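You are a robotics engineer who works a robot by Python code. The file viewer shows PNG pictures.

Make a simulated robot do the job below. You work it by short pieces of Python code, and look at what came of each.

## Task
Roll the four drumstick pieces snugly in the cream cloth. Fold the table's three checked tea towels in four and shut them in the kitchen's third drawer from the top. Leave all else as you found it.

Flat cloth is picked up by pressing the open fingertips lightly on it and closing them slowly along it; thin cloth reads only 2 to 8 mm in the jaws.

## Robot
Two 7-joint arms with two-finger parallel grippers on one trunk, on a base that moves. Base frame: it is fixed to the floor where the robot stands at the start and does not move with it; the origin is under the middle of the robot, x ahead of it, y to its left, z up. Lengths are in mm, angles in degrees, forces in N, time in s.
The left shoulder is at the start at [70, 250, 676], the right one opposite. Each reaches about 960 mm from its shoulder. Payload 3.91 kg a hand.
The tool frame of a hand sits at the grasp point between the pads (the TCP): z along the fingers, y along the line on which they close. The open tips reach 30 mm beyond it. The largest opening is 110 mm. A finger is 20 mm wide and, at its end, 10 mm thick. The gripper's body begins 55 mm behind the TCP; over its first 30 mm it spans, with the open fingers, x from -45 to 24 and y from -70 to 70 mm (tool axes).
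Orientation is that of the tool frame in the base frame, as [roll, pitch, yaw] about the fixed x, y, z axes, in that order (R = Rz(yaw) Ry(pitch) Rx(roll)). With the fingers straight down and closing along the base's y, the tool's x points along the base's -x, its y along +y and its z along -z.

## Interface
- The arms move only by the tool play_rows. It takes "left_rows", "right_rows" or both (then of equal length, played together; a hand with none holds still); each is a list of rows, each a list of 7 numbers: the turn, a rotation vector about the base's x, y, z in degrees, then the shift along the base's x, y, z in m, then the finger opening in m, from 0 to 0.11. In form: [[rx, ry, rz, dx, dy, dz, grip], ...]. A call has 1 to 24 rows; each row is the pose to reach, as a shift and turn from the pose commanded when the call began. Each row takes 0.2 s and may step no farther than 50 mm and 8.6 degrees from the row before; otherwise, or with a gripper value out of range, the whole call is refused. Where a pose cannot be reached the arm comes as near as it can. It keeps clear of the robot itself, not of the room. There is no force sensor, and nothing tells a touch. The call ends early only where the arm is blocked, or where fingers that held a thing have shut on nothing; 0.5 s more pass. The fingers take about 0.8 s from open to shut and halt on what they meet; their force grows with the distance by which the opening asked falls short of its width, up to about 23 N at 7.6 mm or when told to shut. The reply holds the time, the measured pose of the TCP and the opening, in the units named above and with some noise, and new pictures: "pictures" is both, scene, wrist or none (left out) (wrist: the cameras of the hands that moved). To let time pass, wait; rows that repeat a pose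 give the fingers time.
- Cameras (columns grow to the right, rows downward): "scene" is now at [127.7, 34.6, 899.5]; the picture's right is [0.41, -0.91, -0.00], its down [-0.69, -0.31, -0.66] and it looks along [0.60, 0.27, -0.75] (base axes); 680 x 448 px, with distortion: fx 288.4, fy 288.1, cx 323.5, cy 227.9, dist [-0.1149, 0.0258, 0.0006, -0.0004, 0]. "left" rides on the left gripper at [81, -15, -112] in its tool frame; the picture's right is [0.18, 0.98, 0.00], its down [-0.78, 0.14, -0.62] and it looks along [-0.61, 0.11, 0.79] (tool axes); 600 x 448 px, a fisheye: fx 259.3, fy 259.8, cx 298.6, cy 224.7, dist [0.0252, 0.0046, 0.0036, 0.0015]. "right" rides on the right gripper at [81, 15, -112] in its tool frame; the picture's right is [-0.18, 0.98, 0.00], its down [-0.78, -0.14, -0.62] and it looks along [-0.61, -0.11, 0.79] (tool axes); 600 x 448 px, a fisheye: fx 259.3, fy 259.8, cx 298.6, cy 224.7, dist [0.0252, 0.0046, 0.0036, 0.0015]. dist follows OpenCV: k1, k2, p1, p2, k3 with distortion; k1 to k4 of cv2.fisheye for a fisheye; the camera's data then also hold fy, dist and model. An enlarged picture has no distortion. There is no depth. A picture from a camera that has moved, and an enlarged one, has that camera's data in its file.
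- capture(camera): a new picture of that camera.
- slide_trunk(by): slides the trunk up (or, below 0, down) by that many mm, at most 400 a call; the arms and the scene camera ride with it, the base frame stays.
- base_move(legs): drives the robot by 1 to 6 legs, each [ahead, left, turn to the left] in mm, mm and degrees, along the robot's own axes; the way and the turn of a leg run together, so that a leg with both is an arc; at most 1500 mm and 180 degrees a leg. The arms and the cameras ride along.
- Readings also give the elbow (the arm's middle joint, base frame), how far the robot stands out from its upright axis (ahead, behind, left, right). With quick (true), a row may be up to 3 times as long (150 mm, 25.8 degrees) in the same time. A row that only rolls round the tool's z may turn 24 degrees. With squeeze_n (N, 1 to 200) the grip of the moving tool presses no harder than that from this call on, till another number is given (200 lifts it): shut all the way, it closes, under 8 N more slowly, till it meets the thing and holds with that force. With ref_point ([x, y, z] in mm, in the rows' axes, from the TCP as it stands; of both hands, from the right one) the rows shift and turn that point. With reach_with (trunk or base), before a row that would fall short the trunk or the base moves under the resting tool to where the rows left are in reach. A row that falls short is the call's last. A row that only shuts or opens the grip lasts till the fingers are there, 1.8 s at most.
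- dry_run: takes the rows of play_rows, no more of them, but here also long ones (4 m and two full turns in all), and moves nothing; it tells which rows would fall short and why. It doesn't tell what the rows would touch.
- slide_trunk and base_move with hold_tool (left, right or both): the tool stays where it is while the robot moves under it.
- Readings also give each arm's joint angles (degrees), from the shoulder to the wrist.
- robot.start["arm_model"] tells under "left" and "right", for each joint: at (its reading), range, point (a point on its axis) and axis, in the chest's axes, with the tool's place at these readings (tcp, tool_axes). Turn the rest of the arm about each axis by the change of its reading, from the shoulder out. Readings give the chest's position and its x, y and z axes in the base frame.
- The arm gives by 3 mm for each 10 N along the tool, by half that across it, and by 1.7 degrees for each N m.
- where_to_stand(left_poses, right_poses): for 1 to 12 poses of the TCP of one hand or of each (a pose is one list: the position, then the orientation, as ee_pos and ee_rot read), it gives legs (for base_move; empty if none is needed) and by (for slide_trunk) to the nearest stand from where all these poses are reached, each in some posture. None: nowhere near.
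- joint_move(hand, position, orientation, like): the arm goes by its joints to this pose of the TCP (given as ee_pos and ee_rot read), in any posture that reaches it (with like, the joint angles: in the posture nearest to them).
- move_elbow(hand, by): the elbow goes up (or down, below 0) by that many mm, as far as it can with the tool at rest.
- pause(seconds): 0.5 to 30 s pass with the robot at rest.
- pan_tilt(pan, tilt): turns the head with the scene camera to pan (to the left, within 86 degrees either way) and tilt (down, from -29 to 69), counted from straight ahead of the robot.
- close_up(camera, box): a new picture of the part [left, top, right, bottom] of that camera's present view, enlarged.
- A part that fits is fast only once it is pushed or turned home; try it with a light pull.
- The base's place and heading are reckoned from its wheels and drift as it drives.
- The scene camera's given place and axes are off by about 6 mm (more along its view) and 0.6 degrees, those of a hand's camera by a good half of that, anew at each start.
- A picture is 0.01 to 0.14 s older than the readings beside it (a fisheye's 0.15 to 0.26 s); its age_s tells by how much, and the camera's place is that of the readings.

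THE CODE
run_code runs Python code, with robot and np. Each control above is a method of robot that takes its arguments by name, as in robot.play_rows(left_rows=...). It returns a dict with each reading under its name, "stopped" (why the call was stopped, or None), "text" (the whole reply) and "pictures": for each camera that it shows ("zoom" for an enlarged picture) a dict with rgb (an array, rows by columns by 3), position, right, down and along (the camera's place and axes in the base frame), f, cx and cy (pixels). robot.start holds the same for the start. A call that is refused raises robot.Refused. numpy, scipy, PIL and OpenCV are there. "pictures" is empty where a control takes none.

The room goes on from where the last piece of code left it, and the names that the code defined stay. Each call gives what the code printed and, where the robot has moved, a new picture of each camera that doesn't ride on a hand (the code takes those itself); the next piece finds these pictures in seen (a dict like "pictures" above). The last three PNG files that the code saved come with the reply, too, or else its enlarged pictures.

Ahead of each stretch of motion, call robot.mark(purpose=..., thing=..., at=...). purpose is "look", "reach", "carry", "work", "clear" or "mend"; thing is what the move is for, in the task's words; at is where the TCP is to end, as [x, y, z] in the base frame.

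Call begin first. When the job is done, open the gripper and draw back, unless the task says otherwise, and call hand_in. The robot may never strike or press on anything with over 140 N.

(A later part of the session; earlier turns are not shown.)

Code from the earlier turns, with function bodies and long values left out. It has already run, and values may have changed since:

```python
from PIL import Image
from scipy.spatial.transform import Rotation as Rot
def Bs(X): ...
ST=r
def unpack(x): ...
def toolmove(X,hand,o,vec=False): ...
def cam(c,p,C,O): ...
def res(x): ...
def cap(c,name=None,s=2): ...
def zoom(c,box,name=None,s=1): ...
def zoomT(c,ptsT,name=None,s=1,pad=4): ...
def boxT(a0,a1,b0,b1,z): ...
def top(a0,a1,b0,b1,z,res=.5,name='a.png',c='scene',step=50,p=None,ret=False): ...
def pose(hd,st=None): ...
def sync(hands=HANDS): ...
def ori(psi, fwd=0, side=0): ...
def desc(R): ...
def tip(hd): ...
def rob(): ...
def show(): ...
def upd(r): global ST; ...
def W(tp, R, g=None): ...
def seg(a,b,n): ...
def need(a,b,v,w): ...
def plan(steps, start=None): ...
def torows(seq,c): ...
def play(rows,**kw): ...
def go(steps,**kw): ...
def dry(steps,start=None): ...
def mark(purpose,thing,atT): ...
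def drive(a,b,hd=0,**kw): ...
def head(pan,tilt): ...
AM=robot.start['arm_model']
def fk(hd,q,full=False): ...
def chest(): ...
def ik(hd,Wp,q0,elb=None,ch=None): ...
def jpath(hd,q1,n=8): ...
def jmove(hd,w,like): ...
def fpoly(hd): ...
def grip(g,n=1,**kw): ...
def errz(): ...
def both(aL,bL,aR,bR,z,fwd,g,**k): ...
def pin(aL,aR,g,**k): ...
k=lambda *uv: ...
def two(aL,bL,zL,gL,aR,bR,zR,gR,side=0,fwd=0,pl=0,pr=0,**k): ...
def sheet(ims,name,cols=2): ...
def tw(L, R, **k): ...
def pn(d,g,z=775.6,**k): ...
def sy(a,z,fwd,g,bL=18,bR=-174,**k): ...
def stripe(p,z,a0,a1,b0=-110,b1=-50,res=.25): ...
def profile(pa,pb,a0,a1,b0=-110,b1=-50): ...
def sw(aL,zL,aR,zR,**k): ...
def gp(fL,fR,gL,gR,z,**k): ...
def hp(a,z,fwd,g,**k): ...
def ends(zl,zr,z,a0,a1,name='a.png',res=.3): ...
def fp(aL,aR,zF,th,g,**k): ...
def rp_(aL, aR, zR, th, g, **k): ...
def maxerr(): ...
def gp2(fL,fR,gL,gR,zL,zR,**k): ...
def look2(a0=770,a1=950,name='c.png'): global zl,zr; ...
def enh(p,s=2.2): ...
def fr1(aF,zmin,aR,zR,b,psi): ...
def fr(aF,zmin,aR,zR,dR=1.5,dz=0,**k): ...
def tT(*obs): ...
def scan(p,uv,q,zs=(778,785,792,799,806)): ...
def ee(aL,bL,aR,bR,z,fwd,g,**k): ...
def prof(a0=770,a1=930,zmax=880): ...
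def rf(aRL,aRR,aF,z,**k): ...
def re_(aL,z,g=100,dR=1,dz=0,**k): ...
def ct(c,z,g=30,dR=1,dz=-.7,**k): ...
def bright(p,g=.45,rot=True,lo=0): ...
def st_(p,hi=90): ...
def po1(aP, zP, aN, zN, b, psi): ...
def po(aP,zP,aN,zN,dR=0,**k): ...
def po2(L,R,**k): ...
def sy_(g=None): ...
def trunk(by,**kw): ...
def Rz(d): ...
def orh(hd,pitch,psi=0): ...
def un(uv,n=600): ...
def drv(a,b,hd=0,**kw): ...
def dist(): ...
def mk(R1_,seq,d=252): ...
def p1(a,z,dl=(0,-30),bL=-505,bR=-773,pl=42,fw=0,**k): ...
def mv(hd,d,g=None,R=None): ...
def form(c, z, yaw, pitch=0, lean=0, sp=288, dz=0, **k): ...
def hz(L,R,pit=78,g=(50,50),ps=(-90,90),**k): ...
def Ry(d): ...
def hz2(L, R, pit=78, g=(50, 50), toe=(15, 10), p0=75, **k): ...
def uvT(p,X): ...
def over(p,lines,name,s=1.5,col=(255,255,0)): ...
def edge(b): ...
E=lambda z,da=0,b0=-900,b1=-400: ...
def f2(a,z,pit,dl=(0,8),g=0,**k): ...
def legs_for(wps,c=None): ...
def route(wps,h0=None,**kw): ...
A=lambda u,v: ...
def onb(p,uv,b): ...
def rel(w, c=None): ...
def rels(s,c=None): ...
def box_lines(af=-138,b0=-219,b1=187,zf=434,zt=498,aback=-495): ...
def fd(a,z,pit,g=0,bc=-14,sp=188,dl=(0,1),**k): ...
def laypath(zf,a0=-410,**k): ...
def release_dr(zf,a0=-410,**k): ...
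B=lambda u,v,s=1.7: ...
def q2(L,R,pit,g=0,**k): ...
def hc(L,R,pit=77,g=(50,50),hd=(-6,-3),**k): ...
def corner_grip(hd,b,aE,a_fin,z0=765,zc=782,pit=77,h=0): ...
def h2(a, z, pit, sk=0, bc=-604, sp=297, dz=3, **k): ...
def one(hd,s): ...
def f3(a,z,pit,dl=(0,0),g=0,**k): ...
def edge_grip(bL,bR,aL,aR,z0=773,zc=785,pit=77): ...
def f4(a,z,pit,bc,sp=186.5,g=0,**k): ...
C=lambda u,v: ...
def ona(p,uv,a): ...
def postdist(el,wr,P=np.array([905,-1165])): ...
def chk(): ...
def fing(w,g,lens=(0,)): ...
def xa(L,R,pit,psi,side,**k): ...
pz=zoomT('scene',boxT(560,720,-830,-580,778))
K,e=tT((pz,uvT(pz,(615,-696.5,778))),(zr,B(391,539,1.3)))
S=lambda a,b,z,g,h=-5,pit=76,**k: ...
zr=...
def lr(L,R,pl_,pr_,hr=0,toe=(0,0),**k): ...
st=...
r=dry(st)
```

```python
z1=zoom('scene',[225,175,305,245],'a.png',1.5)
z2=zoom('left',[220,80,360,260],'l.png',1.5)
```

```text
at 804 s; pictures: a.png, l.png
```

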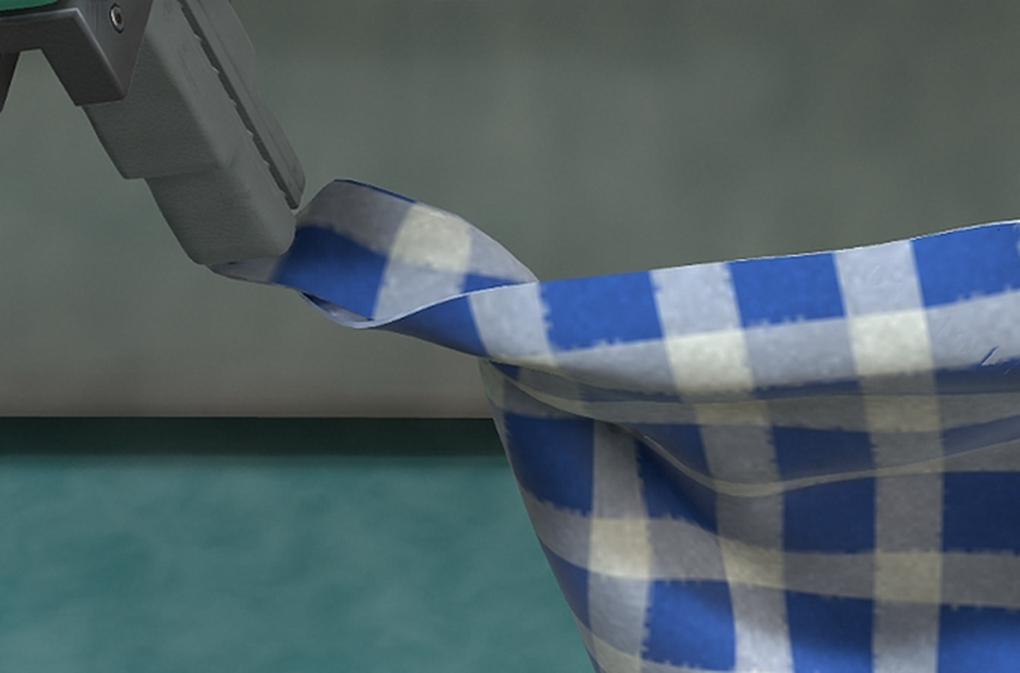

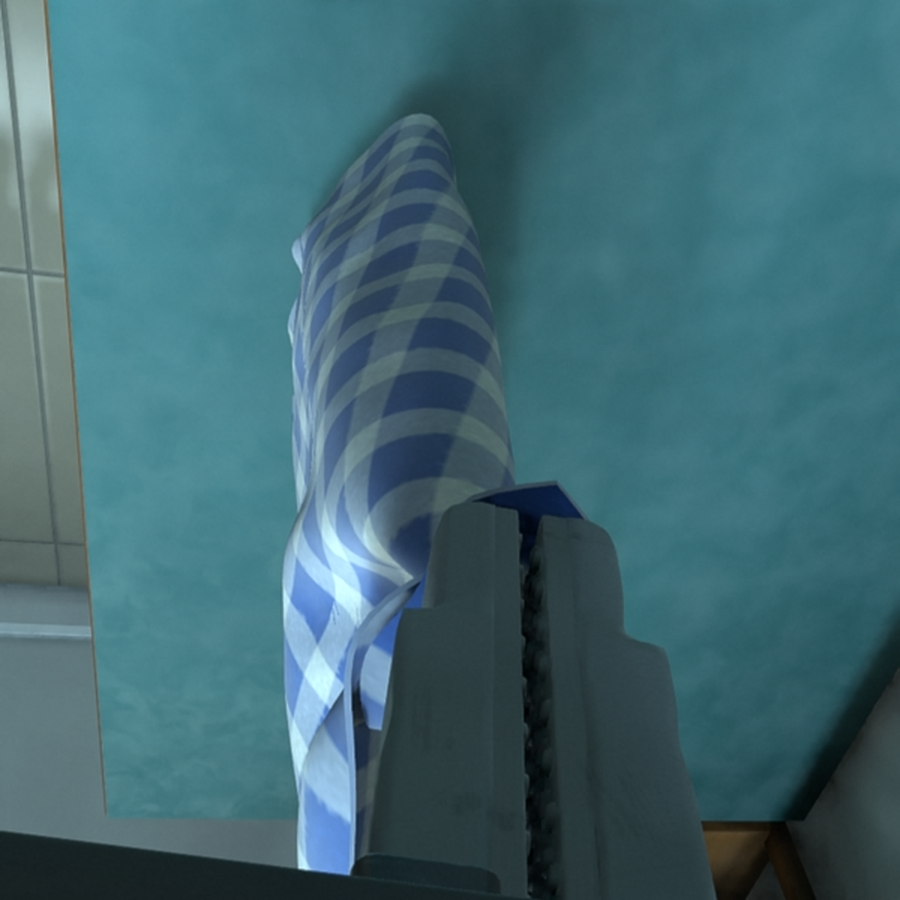

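```python
R1=ori(-90,-8,28)
def rollz(R,d): return R@Rot.from_rotvec([0,0,-np.radians(d)]).as_matrix()
tL=np.array((745,-505,1290.))
s1=[dict(left=W(tL,R1,0),right=W((745,-748,1268),ori(90,-10,-10),0),v=20)]
s2=[dict(left=W(tL,rollz(R1,90),0),w=18.1),dict(left=W(tL,rollz(R1,178),0),w=18.1)]
r=dry(s1+s2)
if 'every row' in r['text']:
    mark('work','blue checked tea towel',(741,-491,1316))
    go(s1); go(s2); show()
    zs=zoom('scene',[200,150,440,360],'a.png',1.6); pl=cap('left','l.png',1.5); pr=cap('right','r.png',1.5)
```

```text
13 rows; every row is in reach
left tip [ 744.  -505.1 1290.4] ori [87.6 -7.9 28. ] open 1.6 err [-1.  -0.1  0.4] q [ 89  49 -70 108 103 -80 146] elb [ 518. -110. 1367.]
right tip [ 744.5 -747.2 1268.5] ori [ 90.  -10.3 -10.1] open 2.0 err [-0.6  0.8  0.5] q [  78   31  -56  108   81 -107  -20] elb [  588. -1089.  1302.]
t 807.0 rob [ 166.6 -646.7    0.2] chest z 1363.0 stopped None
at 808 s; pictures: scene, a.png, l.png, r.png
```

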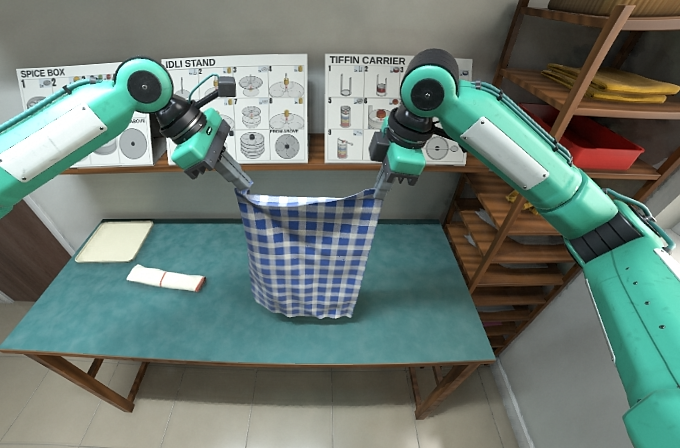

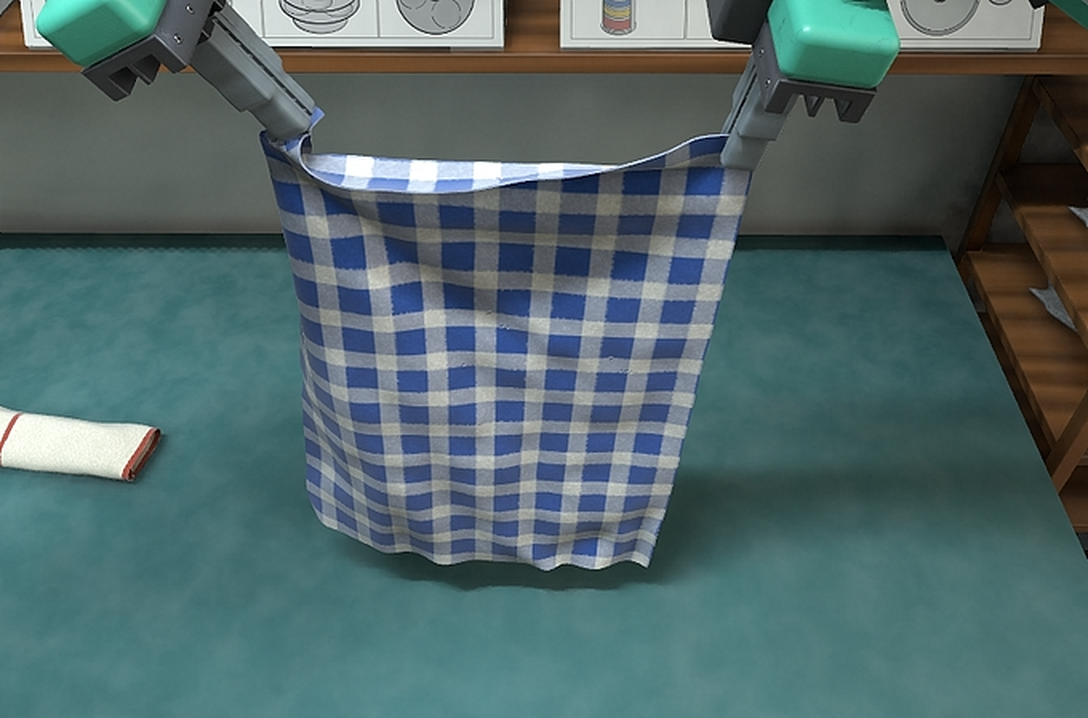

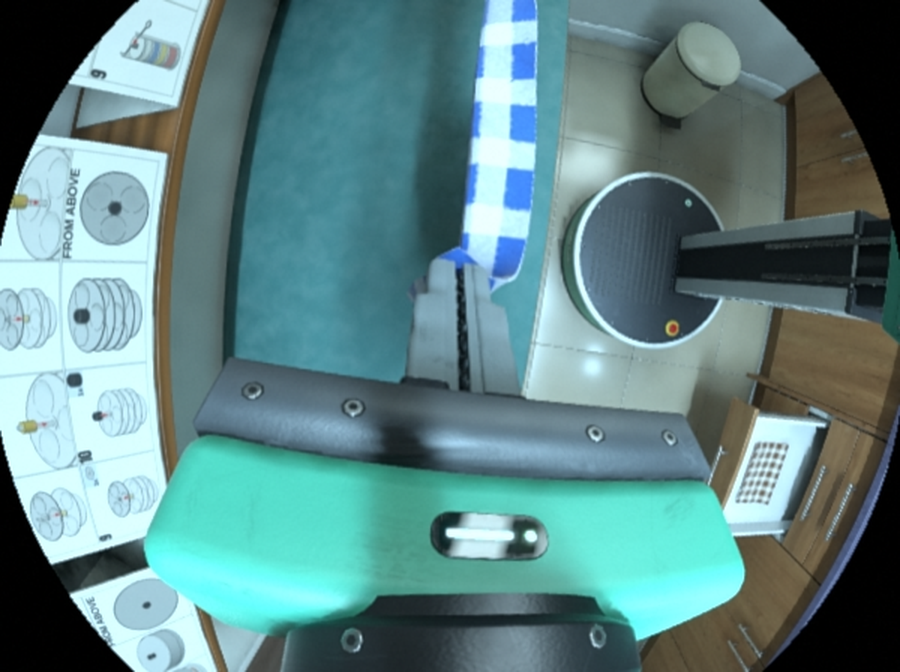

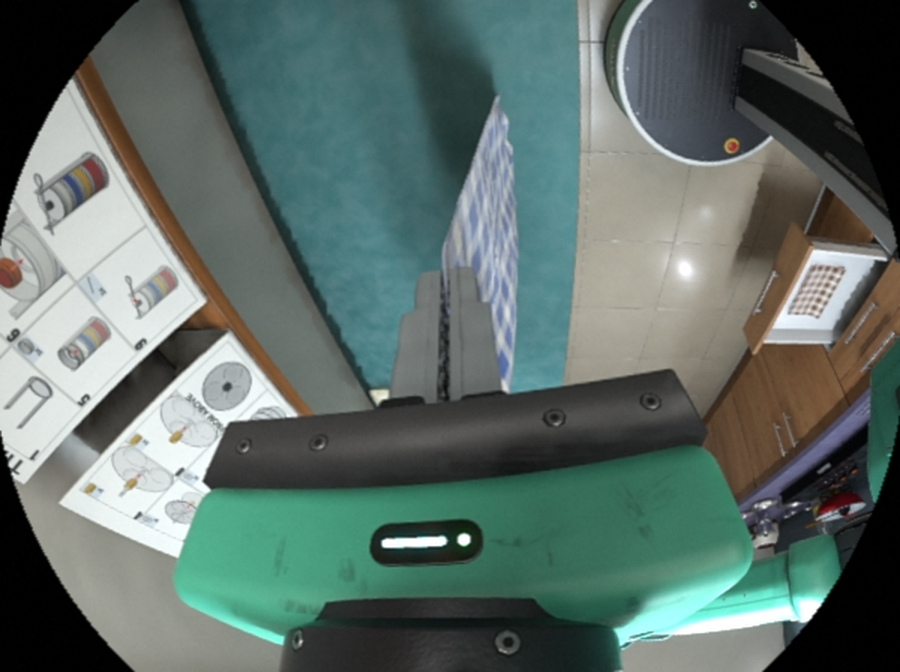

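```python
import inspect
show()
```

```text
left tip [ 744.  -505.1 1290.4] ori [87.6 -7.9 28. ] open 1.6 err [-1.  -0.1  0.4] q [ 89  49 -70 108 103 -80 146] elb [ 518. -110. 1367.]
right tip [ 744.5 -747.2 1268.5] ori [ 90.  -10.3 -10.1] open 2.0 err [-0.6  0.8  0.5] q [  78   31  -56  108   81 -107  -20] elb [  588. -1089.  1302.]
t 807.0 rob [ 166.6 -646.7    0.2] chest z 1363.0 stopped None
at 808 s; pictures: none, as the robot has not moved
```

```python
p=cap('scene','s.png',1.5)
```

```text
at 810 s; pictures: s.png
```

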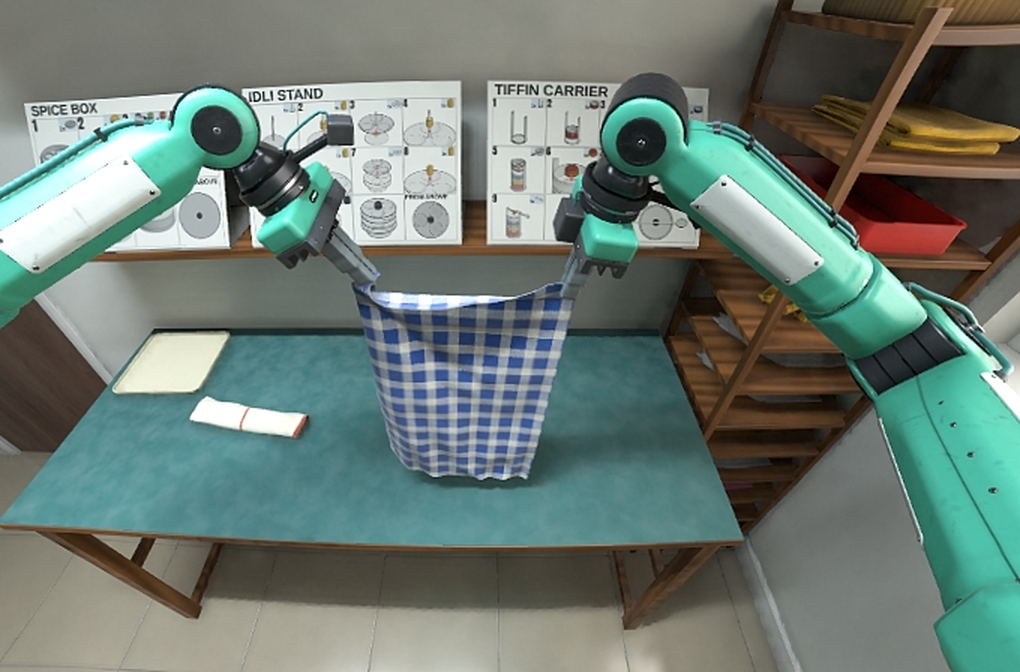

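```python
z=zoom('scene',[215,160,295,230],'a.png',1)
z=zoom('scene',[335,160,415,230],'b.png',1)
pl=cap('left'); pr=cap('right')
Image.fromarray(np.hstack([pl['rgb'],pr['rgb']])).resize((1800,672),Image.BICUBIC).save('c.png')
print(AM['left']['range'],AM['right']['range'])
```

```text
[[-66.0, 170.0], [-23.0, 147.0], [-147.0, 147.0], [2.0, 144.0], [-164.0, 164.0], [-115.0, 115.0], [-172.0, 172.0]] [[-66.0, 170.0], [-23.0, 147.0], [-147.0, 147.0], [2.0, 144.0], [-164.0, 164.0], [-115.0, 115.0], [-172.0, 172.0]]
at 810 s; pictures: a.png, b.png, c.png
```

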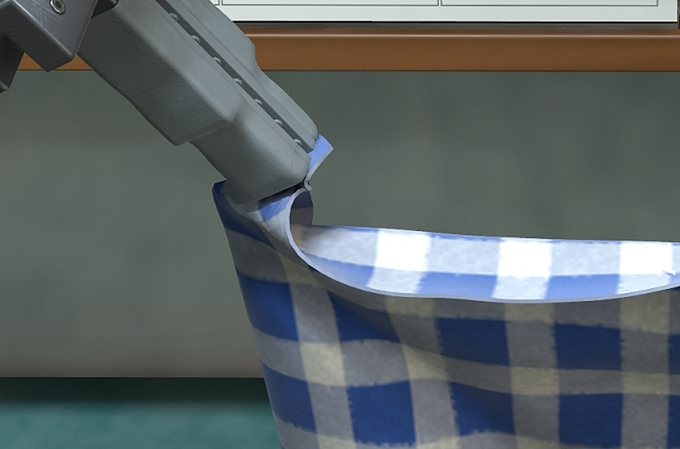

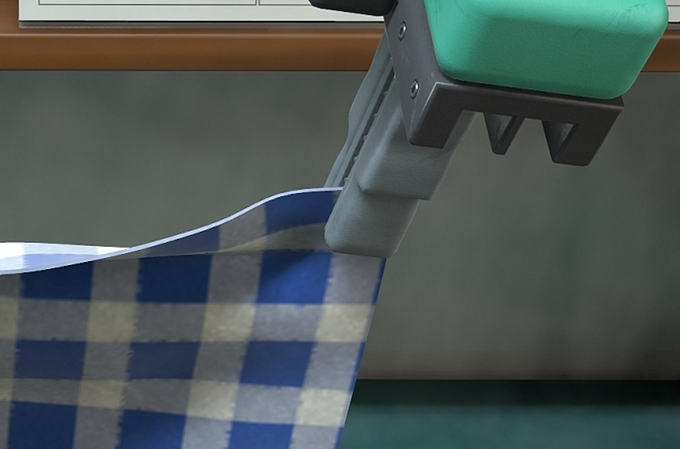

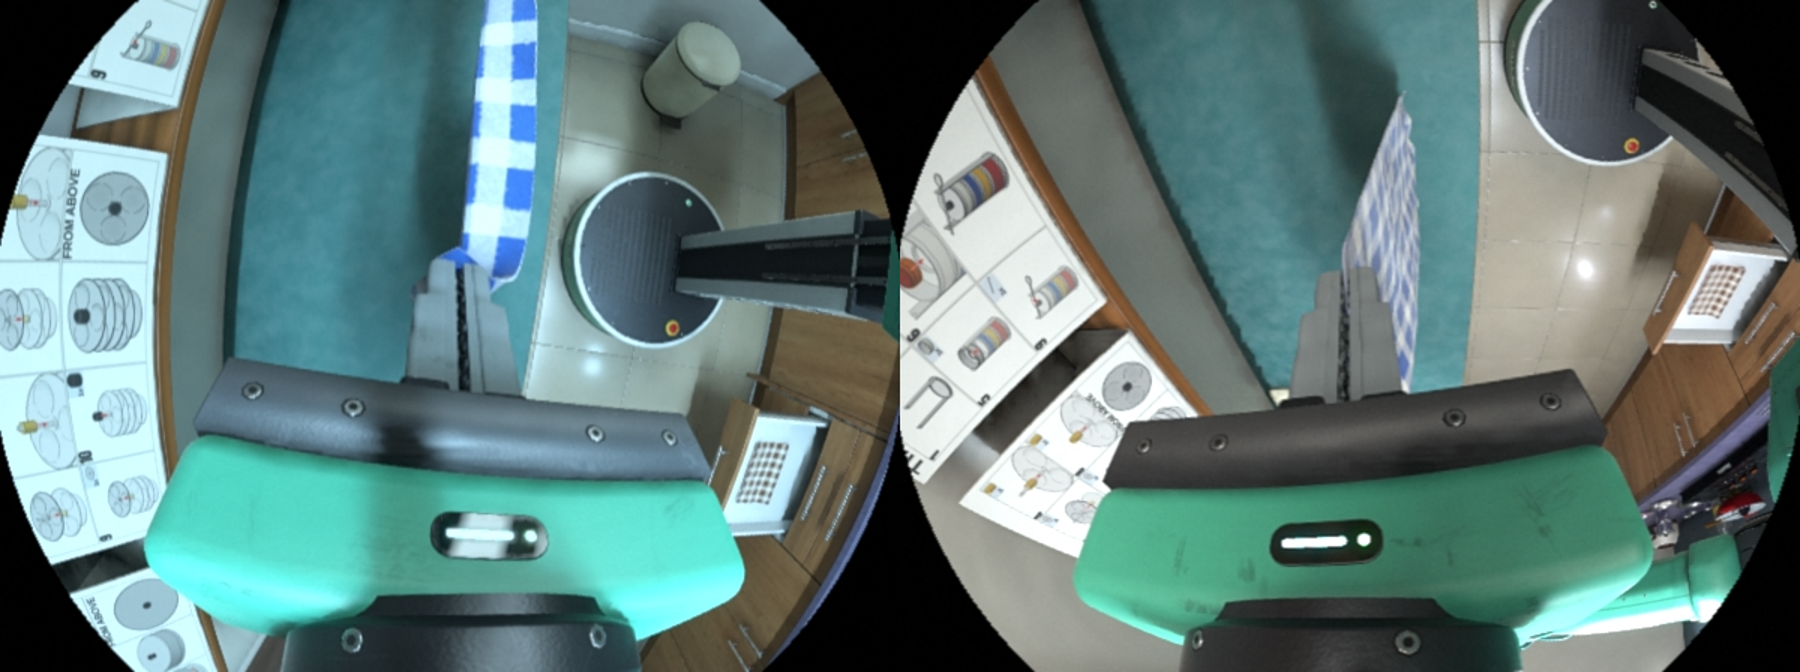

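```python
def mform(c,z,yaw,sp=280,dz=0,lo=(90,-15,10),rl=0,rt=10,g=(0,0),**k):
    # left hand orientation given absolutely; right hand turns with the formation; rl: wrist leans to formation +a ; rt toe-in
    Z=Rz(yaw); u=Z@np.array([0,1.,0]); c=np.array([c[0],c[1],z],float)
    return dict(left=W(c+u*sp/2+[0,0,dz/2],ori(*lo),g[0]),right=W(c-u*sp/2-[0,0,dz/2],Z@ori(90,rl,-rt),g[1]),**k)
AC=754
turn=[mform((750,-660),1268,-30,sp=252,dz=18,lo=(88,-10,22),rl=-7),
      mform((756,-725),1258,-62,sp=264,dz=14,lo=(88,-13,15),rl=-3),
      mform((AC,-785),1250,-90,sp=274,dz=10,lo=(88,-15,10),rl=0)]
lay=[mform((AC,-740),1208,-90,sp=278,dz=10,lo=(88,-15,10),rl=0),mform((AC,-650),1165,-90,sp=278,dz=10,lo=(92,-15,8),rl=4),mform((AC,-545),1108,-90,sp=278,dz=8,lo=(96,-15,5),rl=12),mform((AC,-455),1060,-90,sp=278,dz=6,lo=(100,-15,2),rl=20)]
qs={'left':ST['left_joints'] if 'left_joints' in ST else None}
print([k for k in ST.keys()])
r=dry(turn+lay)
```

```text
['stopped', 'text', 'clock', 'left_ee_pos', 'left_ee_rot', 'left_opening', 'left_joint angles', 'left_elbow', 'right_ee_pos', 'right_ee_rot', 'right_opening', 'right_joint angles', 'right_elbow', "left joints allow a turn about the tool's z of", 'trunk travel left (down, up)', 'robot x, y, heading', 'stands out', 'chest position', 'chest axes', 'head pan, tilt', 'pictures']
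24 rows; every row is in reach
at 810 s; pictures: scene
```

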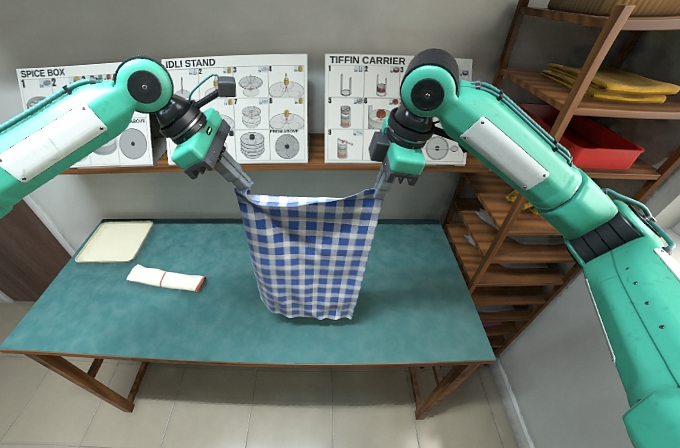

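```python
ql=ST['left_joint angles']; qr=ST['right_joint angles']
for s in turn+lay:
    ql,e1,el=ik('left',s['left'],ql); qr,e2,er=ik('right',s['right'],qr)
    wl=s['left'][0]-200*s['left'][1][:,2]; wr=s['right'][0]-200*s['right'][1][:,2]
    print(ql.round(),round(e1,1),el.round(),wl.round(),'|',qr.round(),round(e2,1),er.round(),wr.round())
z=zoom('scene',[250,285,375,335],'a.png',1.5)
pr=cap('right'); 
z2=zoom('right',[280,40,380,200],'b.png',1.5)
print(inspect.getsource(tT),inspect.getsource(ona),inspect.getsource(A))
```

```text
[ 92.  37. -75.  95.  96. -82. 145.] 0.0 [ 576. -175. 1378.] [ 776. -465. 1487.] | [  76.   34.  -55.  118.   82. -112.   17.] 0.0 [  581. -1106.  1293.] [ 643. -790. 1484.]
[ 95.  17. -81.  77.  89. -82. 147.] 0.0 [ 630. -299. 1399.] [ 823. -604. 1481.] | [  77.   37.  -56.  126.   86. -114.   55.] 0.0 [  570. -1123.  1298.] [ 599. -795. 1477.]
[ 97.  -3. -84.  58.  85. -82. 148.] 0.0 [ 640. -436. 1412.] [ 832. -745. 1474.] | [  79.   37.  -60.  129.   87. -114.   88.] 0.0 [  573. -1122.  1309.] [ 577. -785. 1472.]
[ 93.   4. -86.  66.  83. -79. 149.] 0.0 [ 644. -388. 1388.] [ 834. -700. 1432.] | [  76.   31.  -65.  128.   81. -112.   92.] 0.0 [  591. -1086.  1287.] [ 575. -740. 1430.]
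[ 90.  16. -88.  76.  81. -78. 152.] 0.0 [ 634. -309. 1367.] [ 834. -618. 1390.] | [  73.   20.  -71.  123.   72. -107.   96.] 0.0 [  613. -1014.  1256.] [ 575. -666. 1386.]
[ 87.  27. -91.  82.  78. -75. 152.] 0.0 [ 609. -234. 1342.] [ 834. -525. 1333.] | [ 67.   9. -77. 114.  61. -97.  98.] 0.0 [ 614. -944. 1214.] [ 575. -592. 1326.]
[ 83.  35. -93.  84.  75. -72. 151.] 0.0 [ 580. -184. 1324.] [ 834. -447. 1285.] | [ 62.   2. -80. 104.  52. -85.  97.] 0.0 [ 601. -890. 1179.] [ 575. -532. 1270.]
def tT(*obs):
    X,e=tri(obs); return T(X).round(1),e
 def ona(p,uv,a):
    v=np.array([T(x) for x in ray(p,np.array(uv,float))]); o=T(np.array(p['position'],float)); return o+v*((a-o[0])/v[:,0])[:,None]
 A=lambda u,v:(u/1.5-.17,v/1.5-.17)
at 810 s; pictures: a.png, b.png
```

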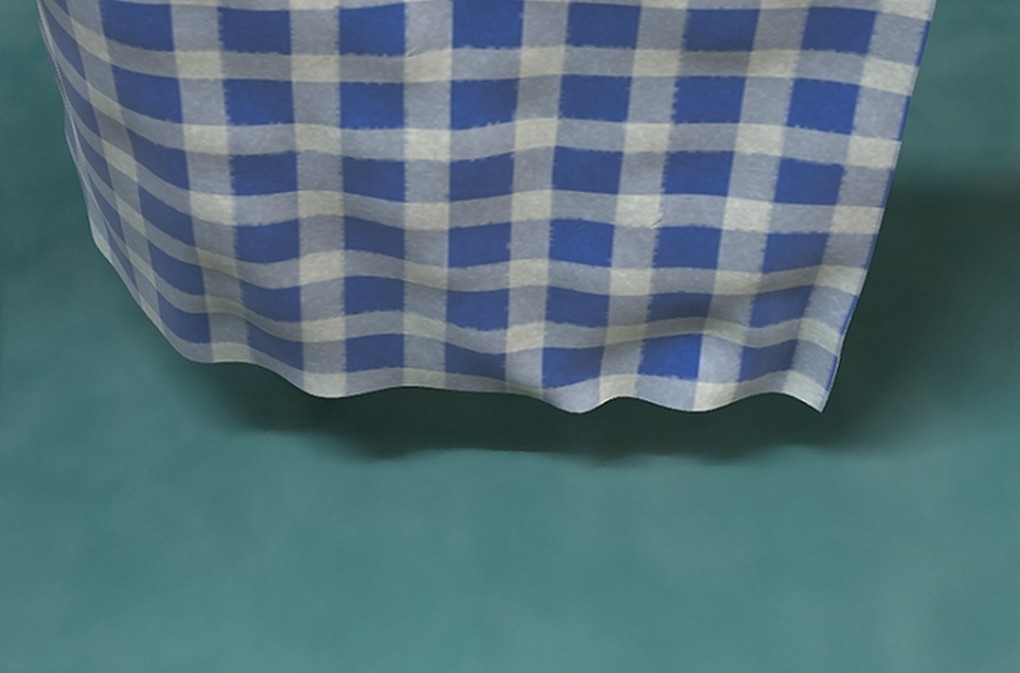

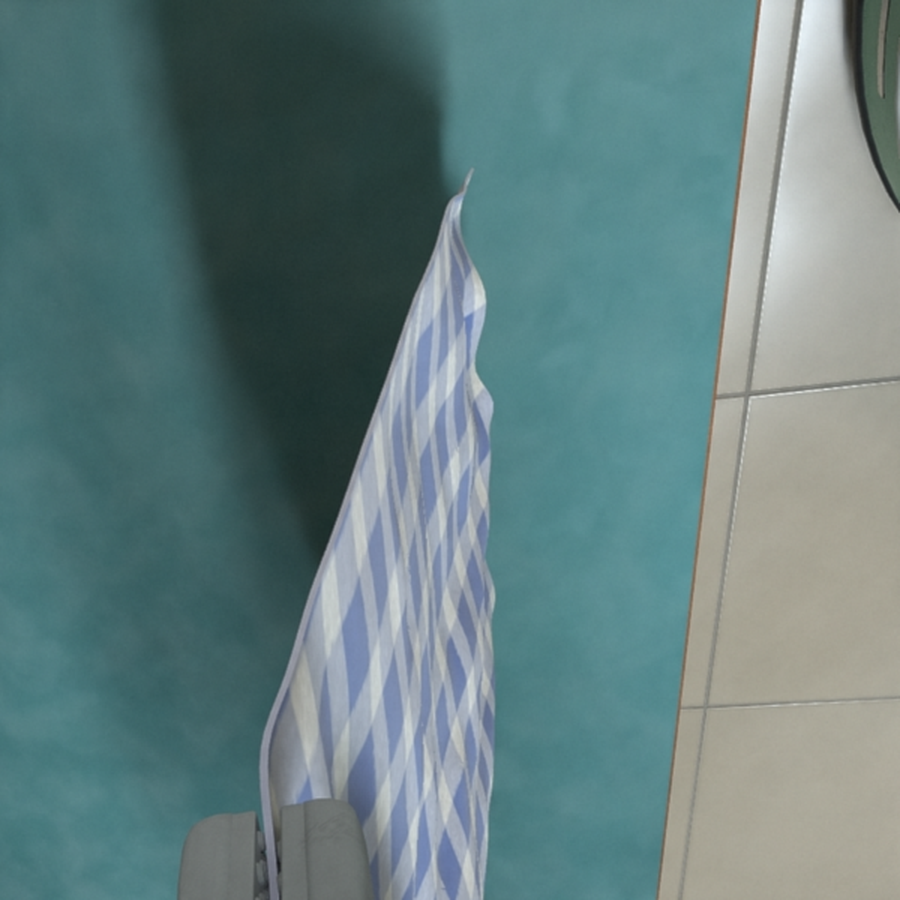

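```python
print(tT((z,A(823,411)),(z2,A(473,169))))
print(ona(z,[A(95,245),A(200,361),A(330,398),A(580,412)],750).round())
mark('work','blue tea towel (first fold)',(AC-137,-785,1280))
go(turn); show()
p=cap('scene','s.png',1.5)
pl=cap('left'); pr=cap('right')
Image.fromarray(np.hstack([pl['rgb'],pr['rgb']])).resize((1800,672),Image.BICUBIC).save('c.png')
```

```text
(array([ 735.4, -724.6,  828.3]), [1.0, 1.0])
[[ 750. -475.  912.]
 [ 750. -501.  837.]
 [ 750. -546.  811.]
 [ 750. -638.  800.]]
left tip [ 889.7 -785.9 1255.8] ori [ 87.8 -14.7  10. ] open 1.6 err [-1.1 -0.9  0.9] q [ 97  -2 -84  58  85 -83 148] elb [ 636. -435. 1412.]
right tip [ 616.7 -786.3 1245.6] ori [ 0.2 -9.9  0.2] open 2.0 err [-0.3 -1.3  0.7] q [  93   41  -74  130   93 -102   88] elb [  556. -1145.  1383.]
t 814.1 rob [ 166.5 -646.8    0.2] chest z 1360.7 stopped None
at 815 s; pictures: scene, s.png, c.png
```

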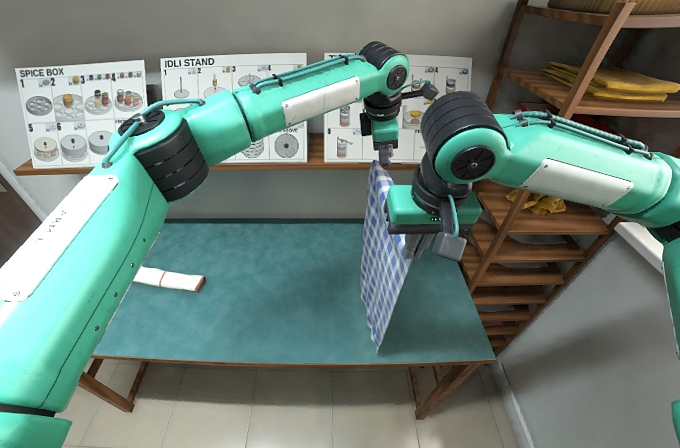

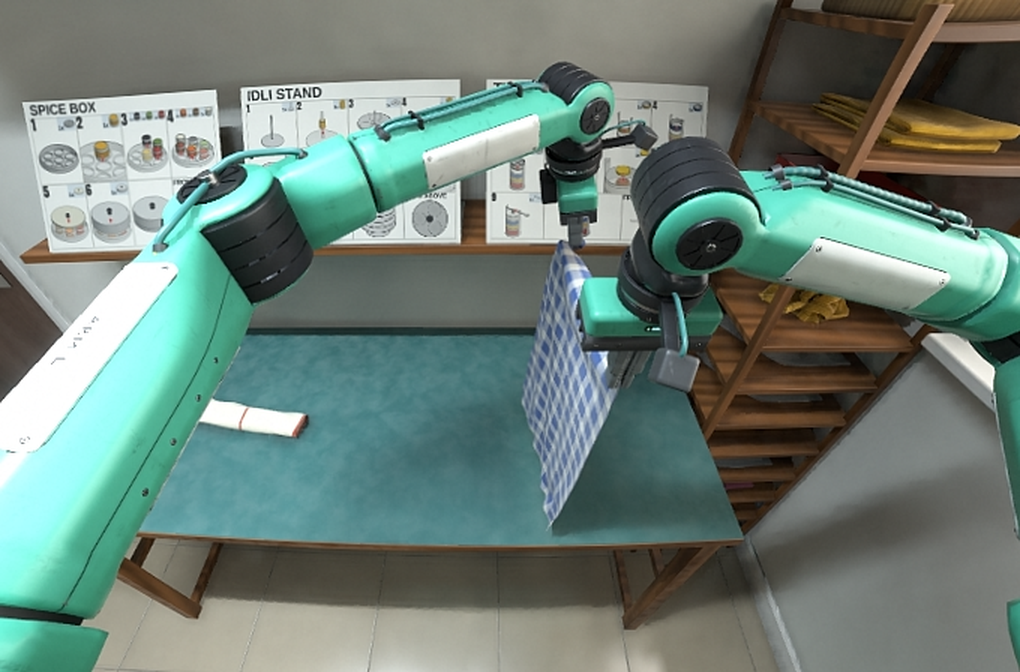

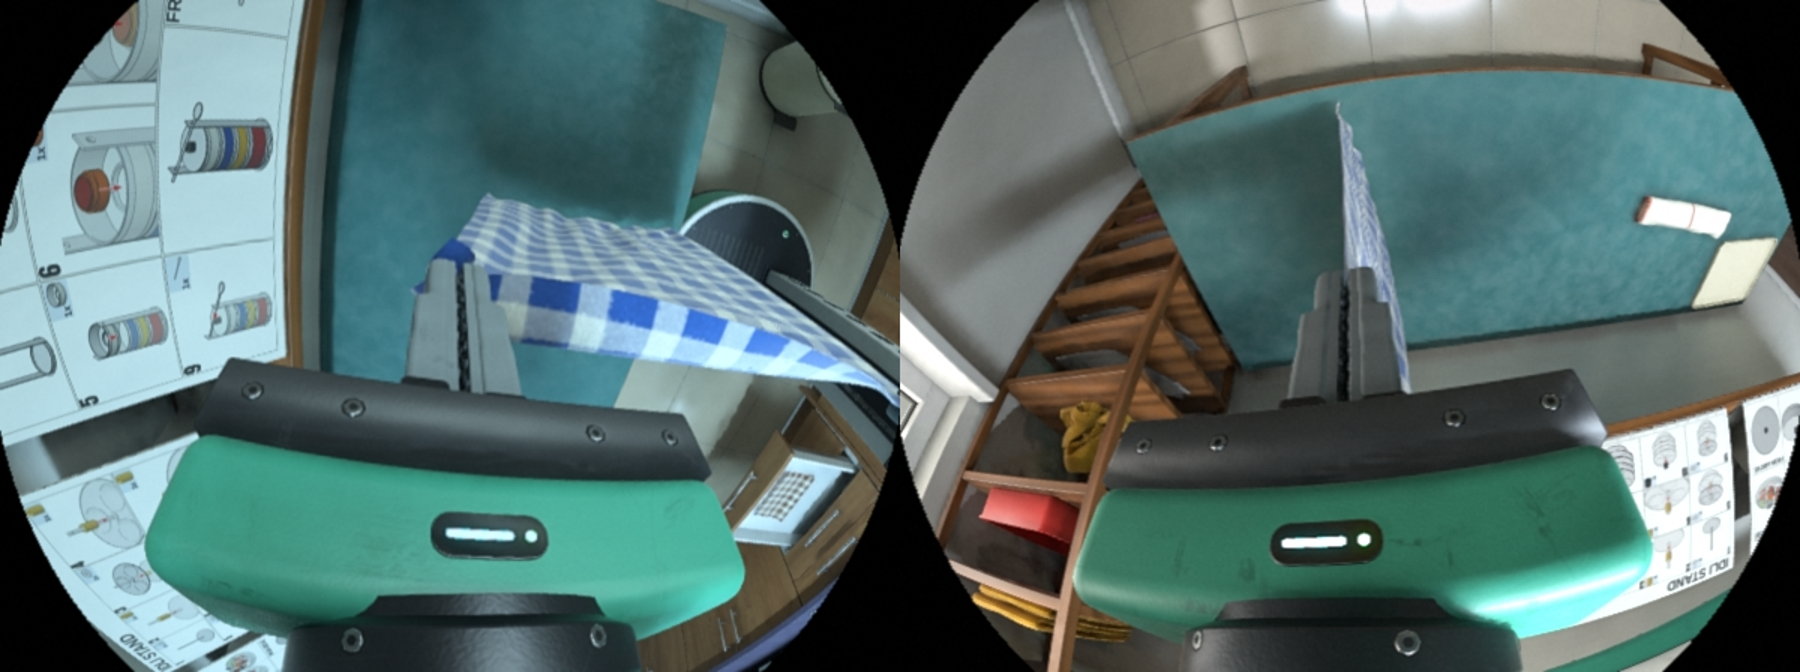

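```python
zs=zoom('scene',[335,240,415,365],'a.png',1.5)
zl=zoom('left',[265,110,475,250],'b.png',1.5)
zr=zoom('right',[250,40,350,200],'c.png',1.5)
print(zs['rgb'].shape,zl['rgb'].shape,zr['rgb'].shape)
```

```text
(449, 680, 3) (600, 600, 3) (600, 600, 3)
at 816 s; pictures: a.png, b.png, c.png
```

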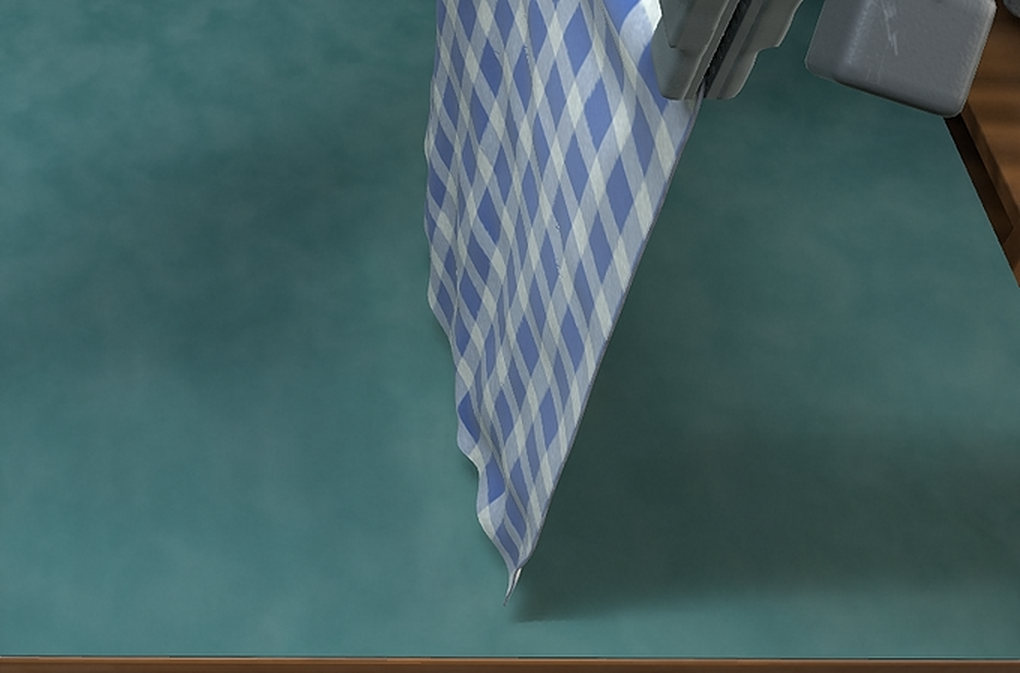

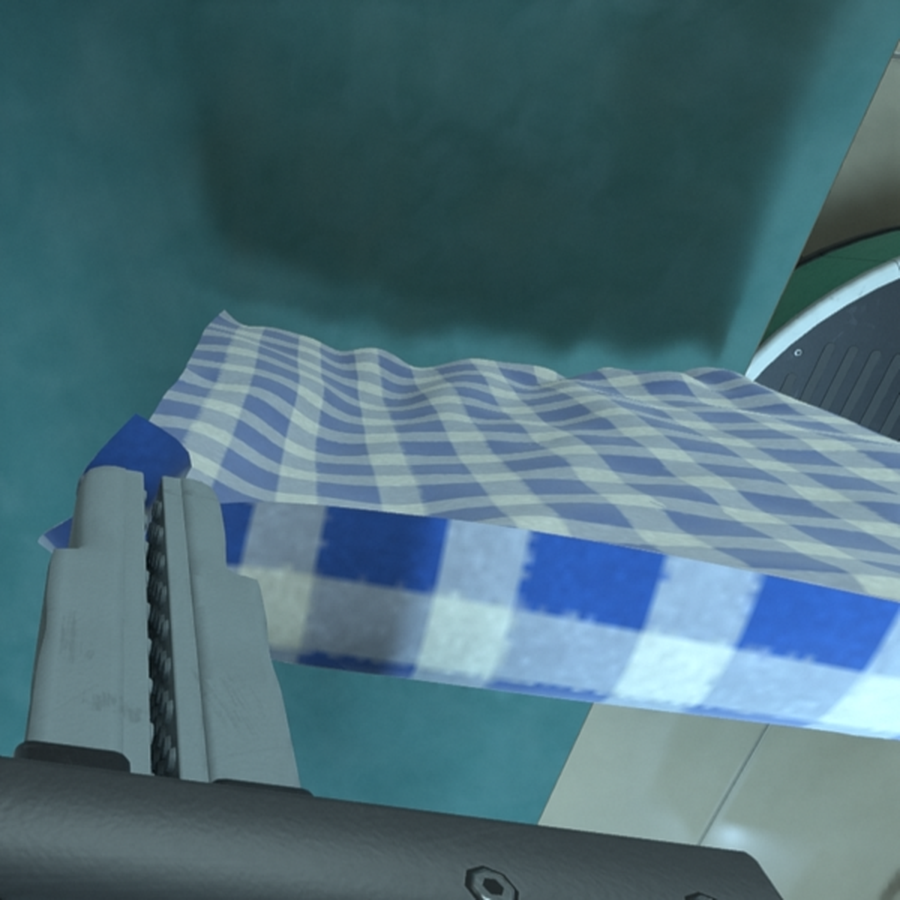

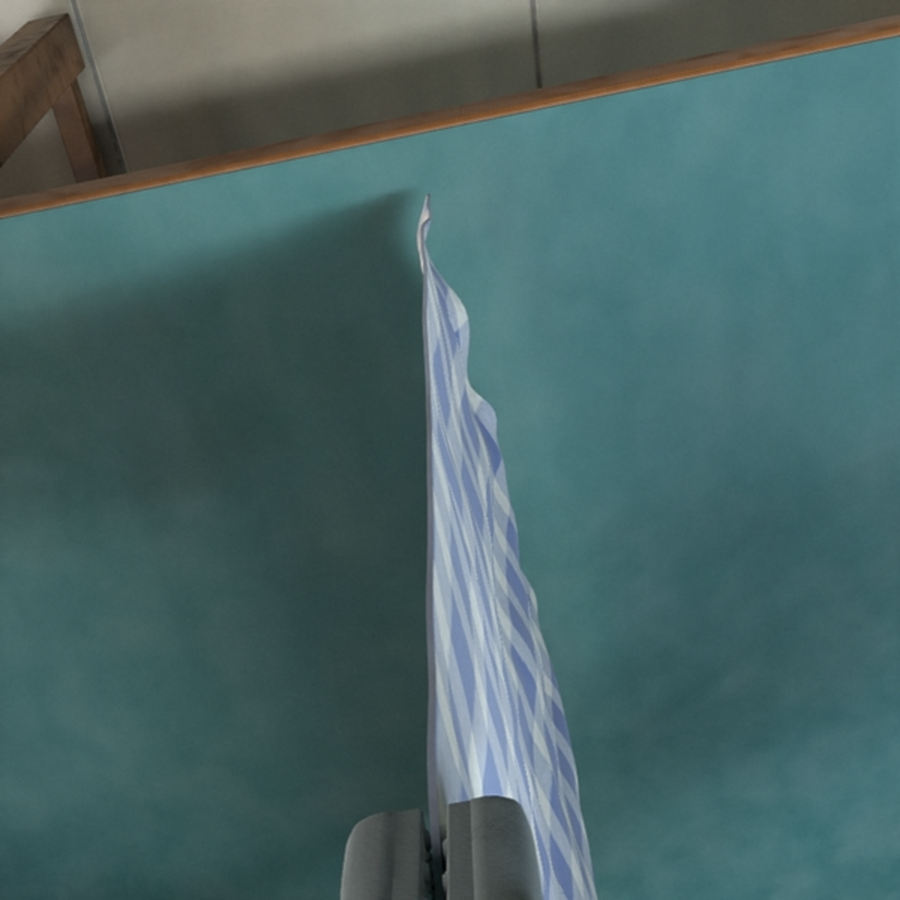

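```python
print('near hem',tT((zs,A(504,606)),(zr,A(429,194))))
print('far hem?',tT((zs,A(425,150)),(zl,A(224,311))), tT((zs,A(425,222)),(zl,A(224,311))))
print(onb(zl,[A(224,311),A(375,349),A(480,360),A(610,367),A(720,368)],-785).round())
z3=zoom('scene',[350,140,410,200],'a.png',1.5)
z4=zoom('scene',[340,190,400,300],'b.png',1.5)
```

```text
near hem (array([ 642. , -786.5,  800.6]), [0.6, 0.6])
far hem? (array([ 933. , -773.9,  812. ]), [0.8, 0.8]) (array([ 938.4, -773.1,  731.7]), [8.2, 8.2])
[[ 922. -785.  903.]
 [ 844. -785.  947.]
 [ 792. -785.  918.]
 [ 714. -785.  849.]
 [ 623. -785.  745.]]
at 816 s; pictures: a.png, b.png
```

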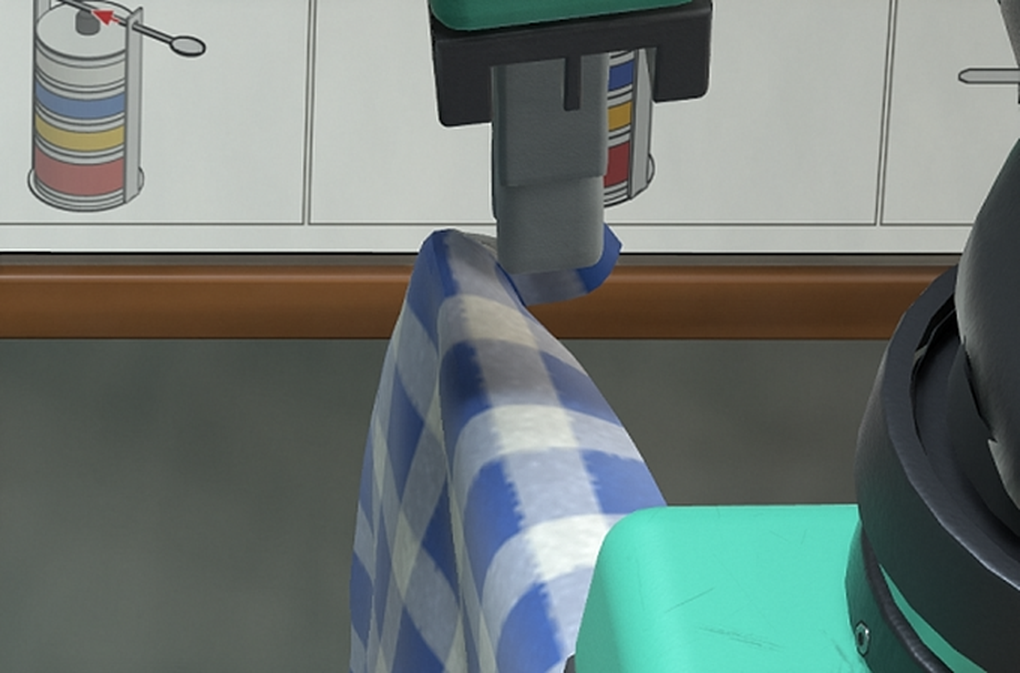

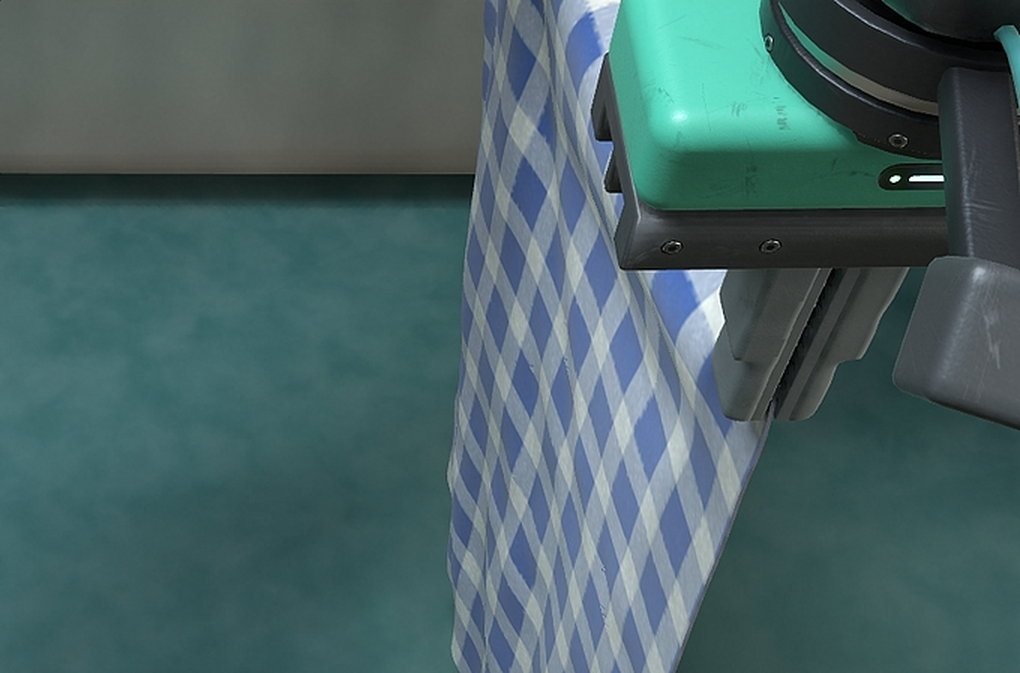

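```python
z5=zoom('left',[262,150,352,230],'a.png',1.5)
z6=zoom('scene',[365,150,400,180],'b.png',1.5)
pl=cap('left','c.png',2)
```

```text
at 816 s; pictures: a.png, b.png, c.png
```

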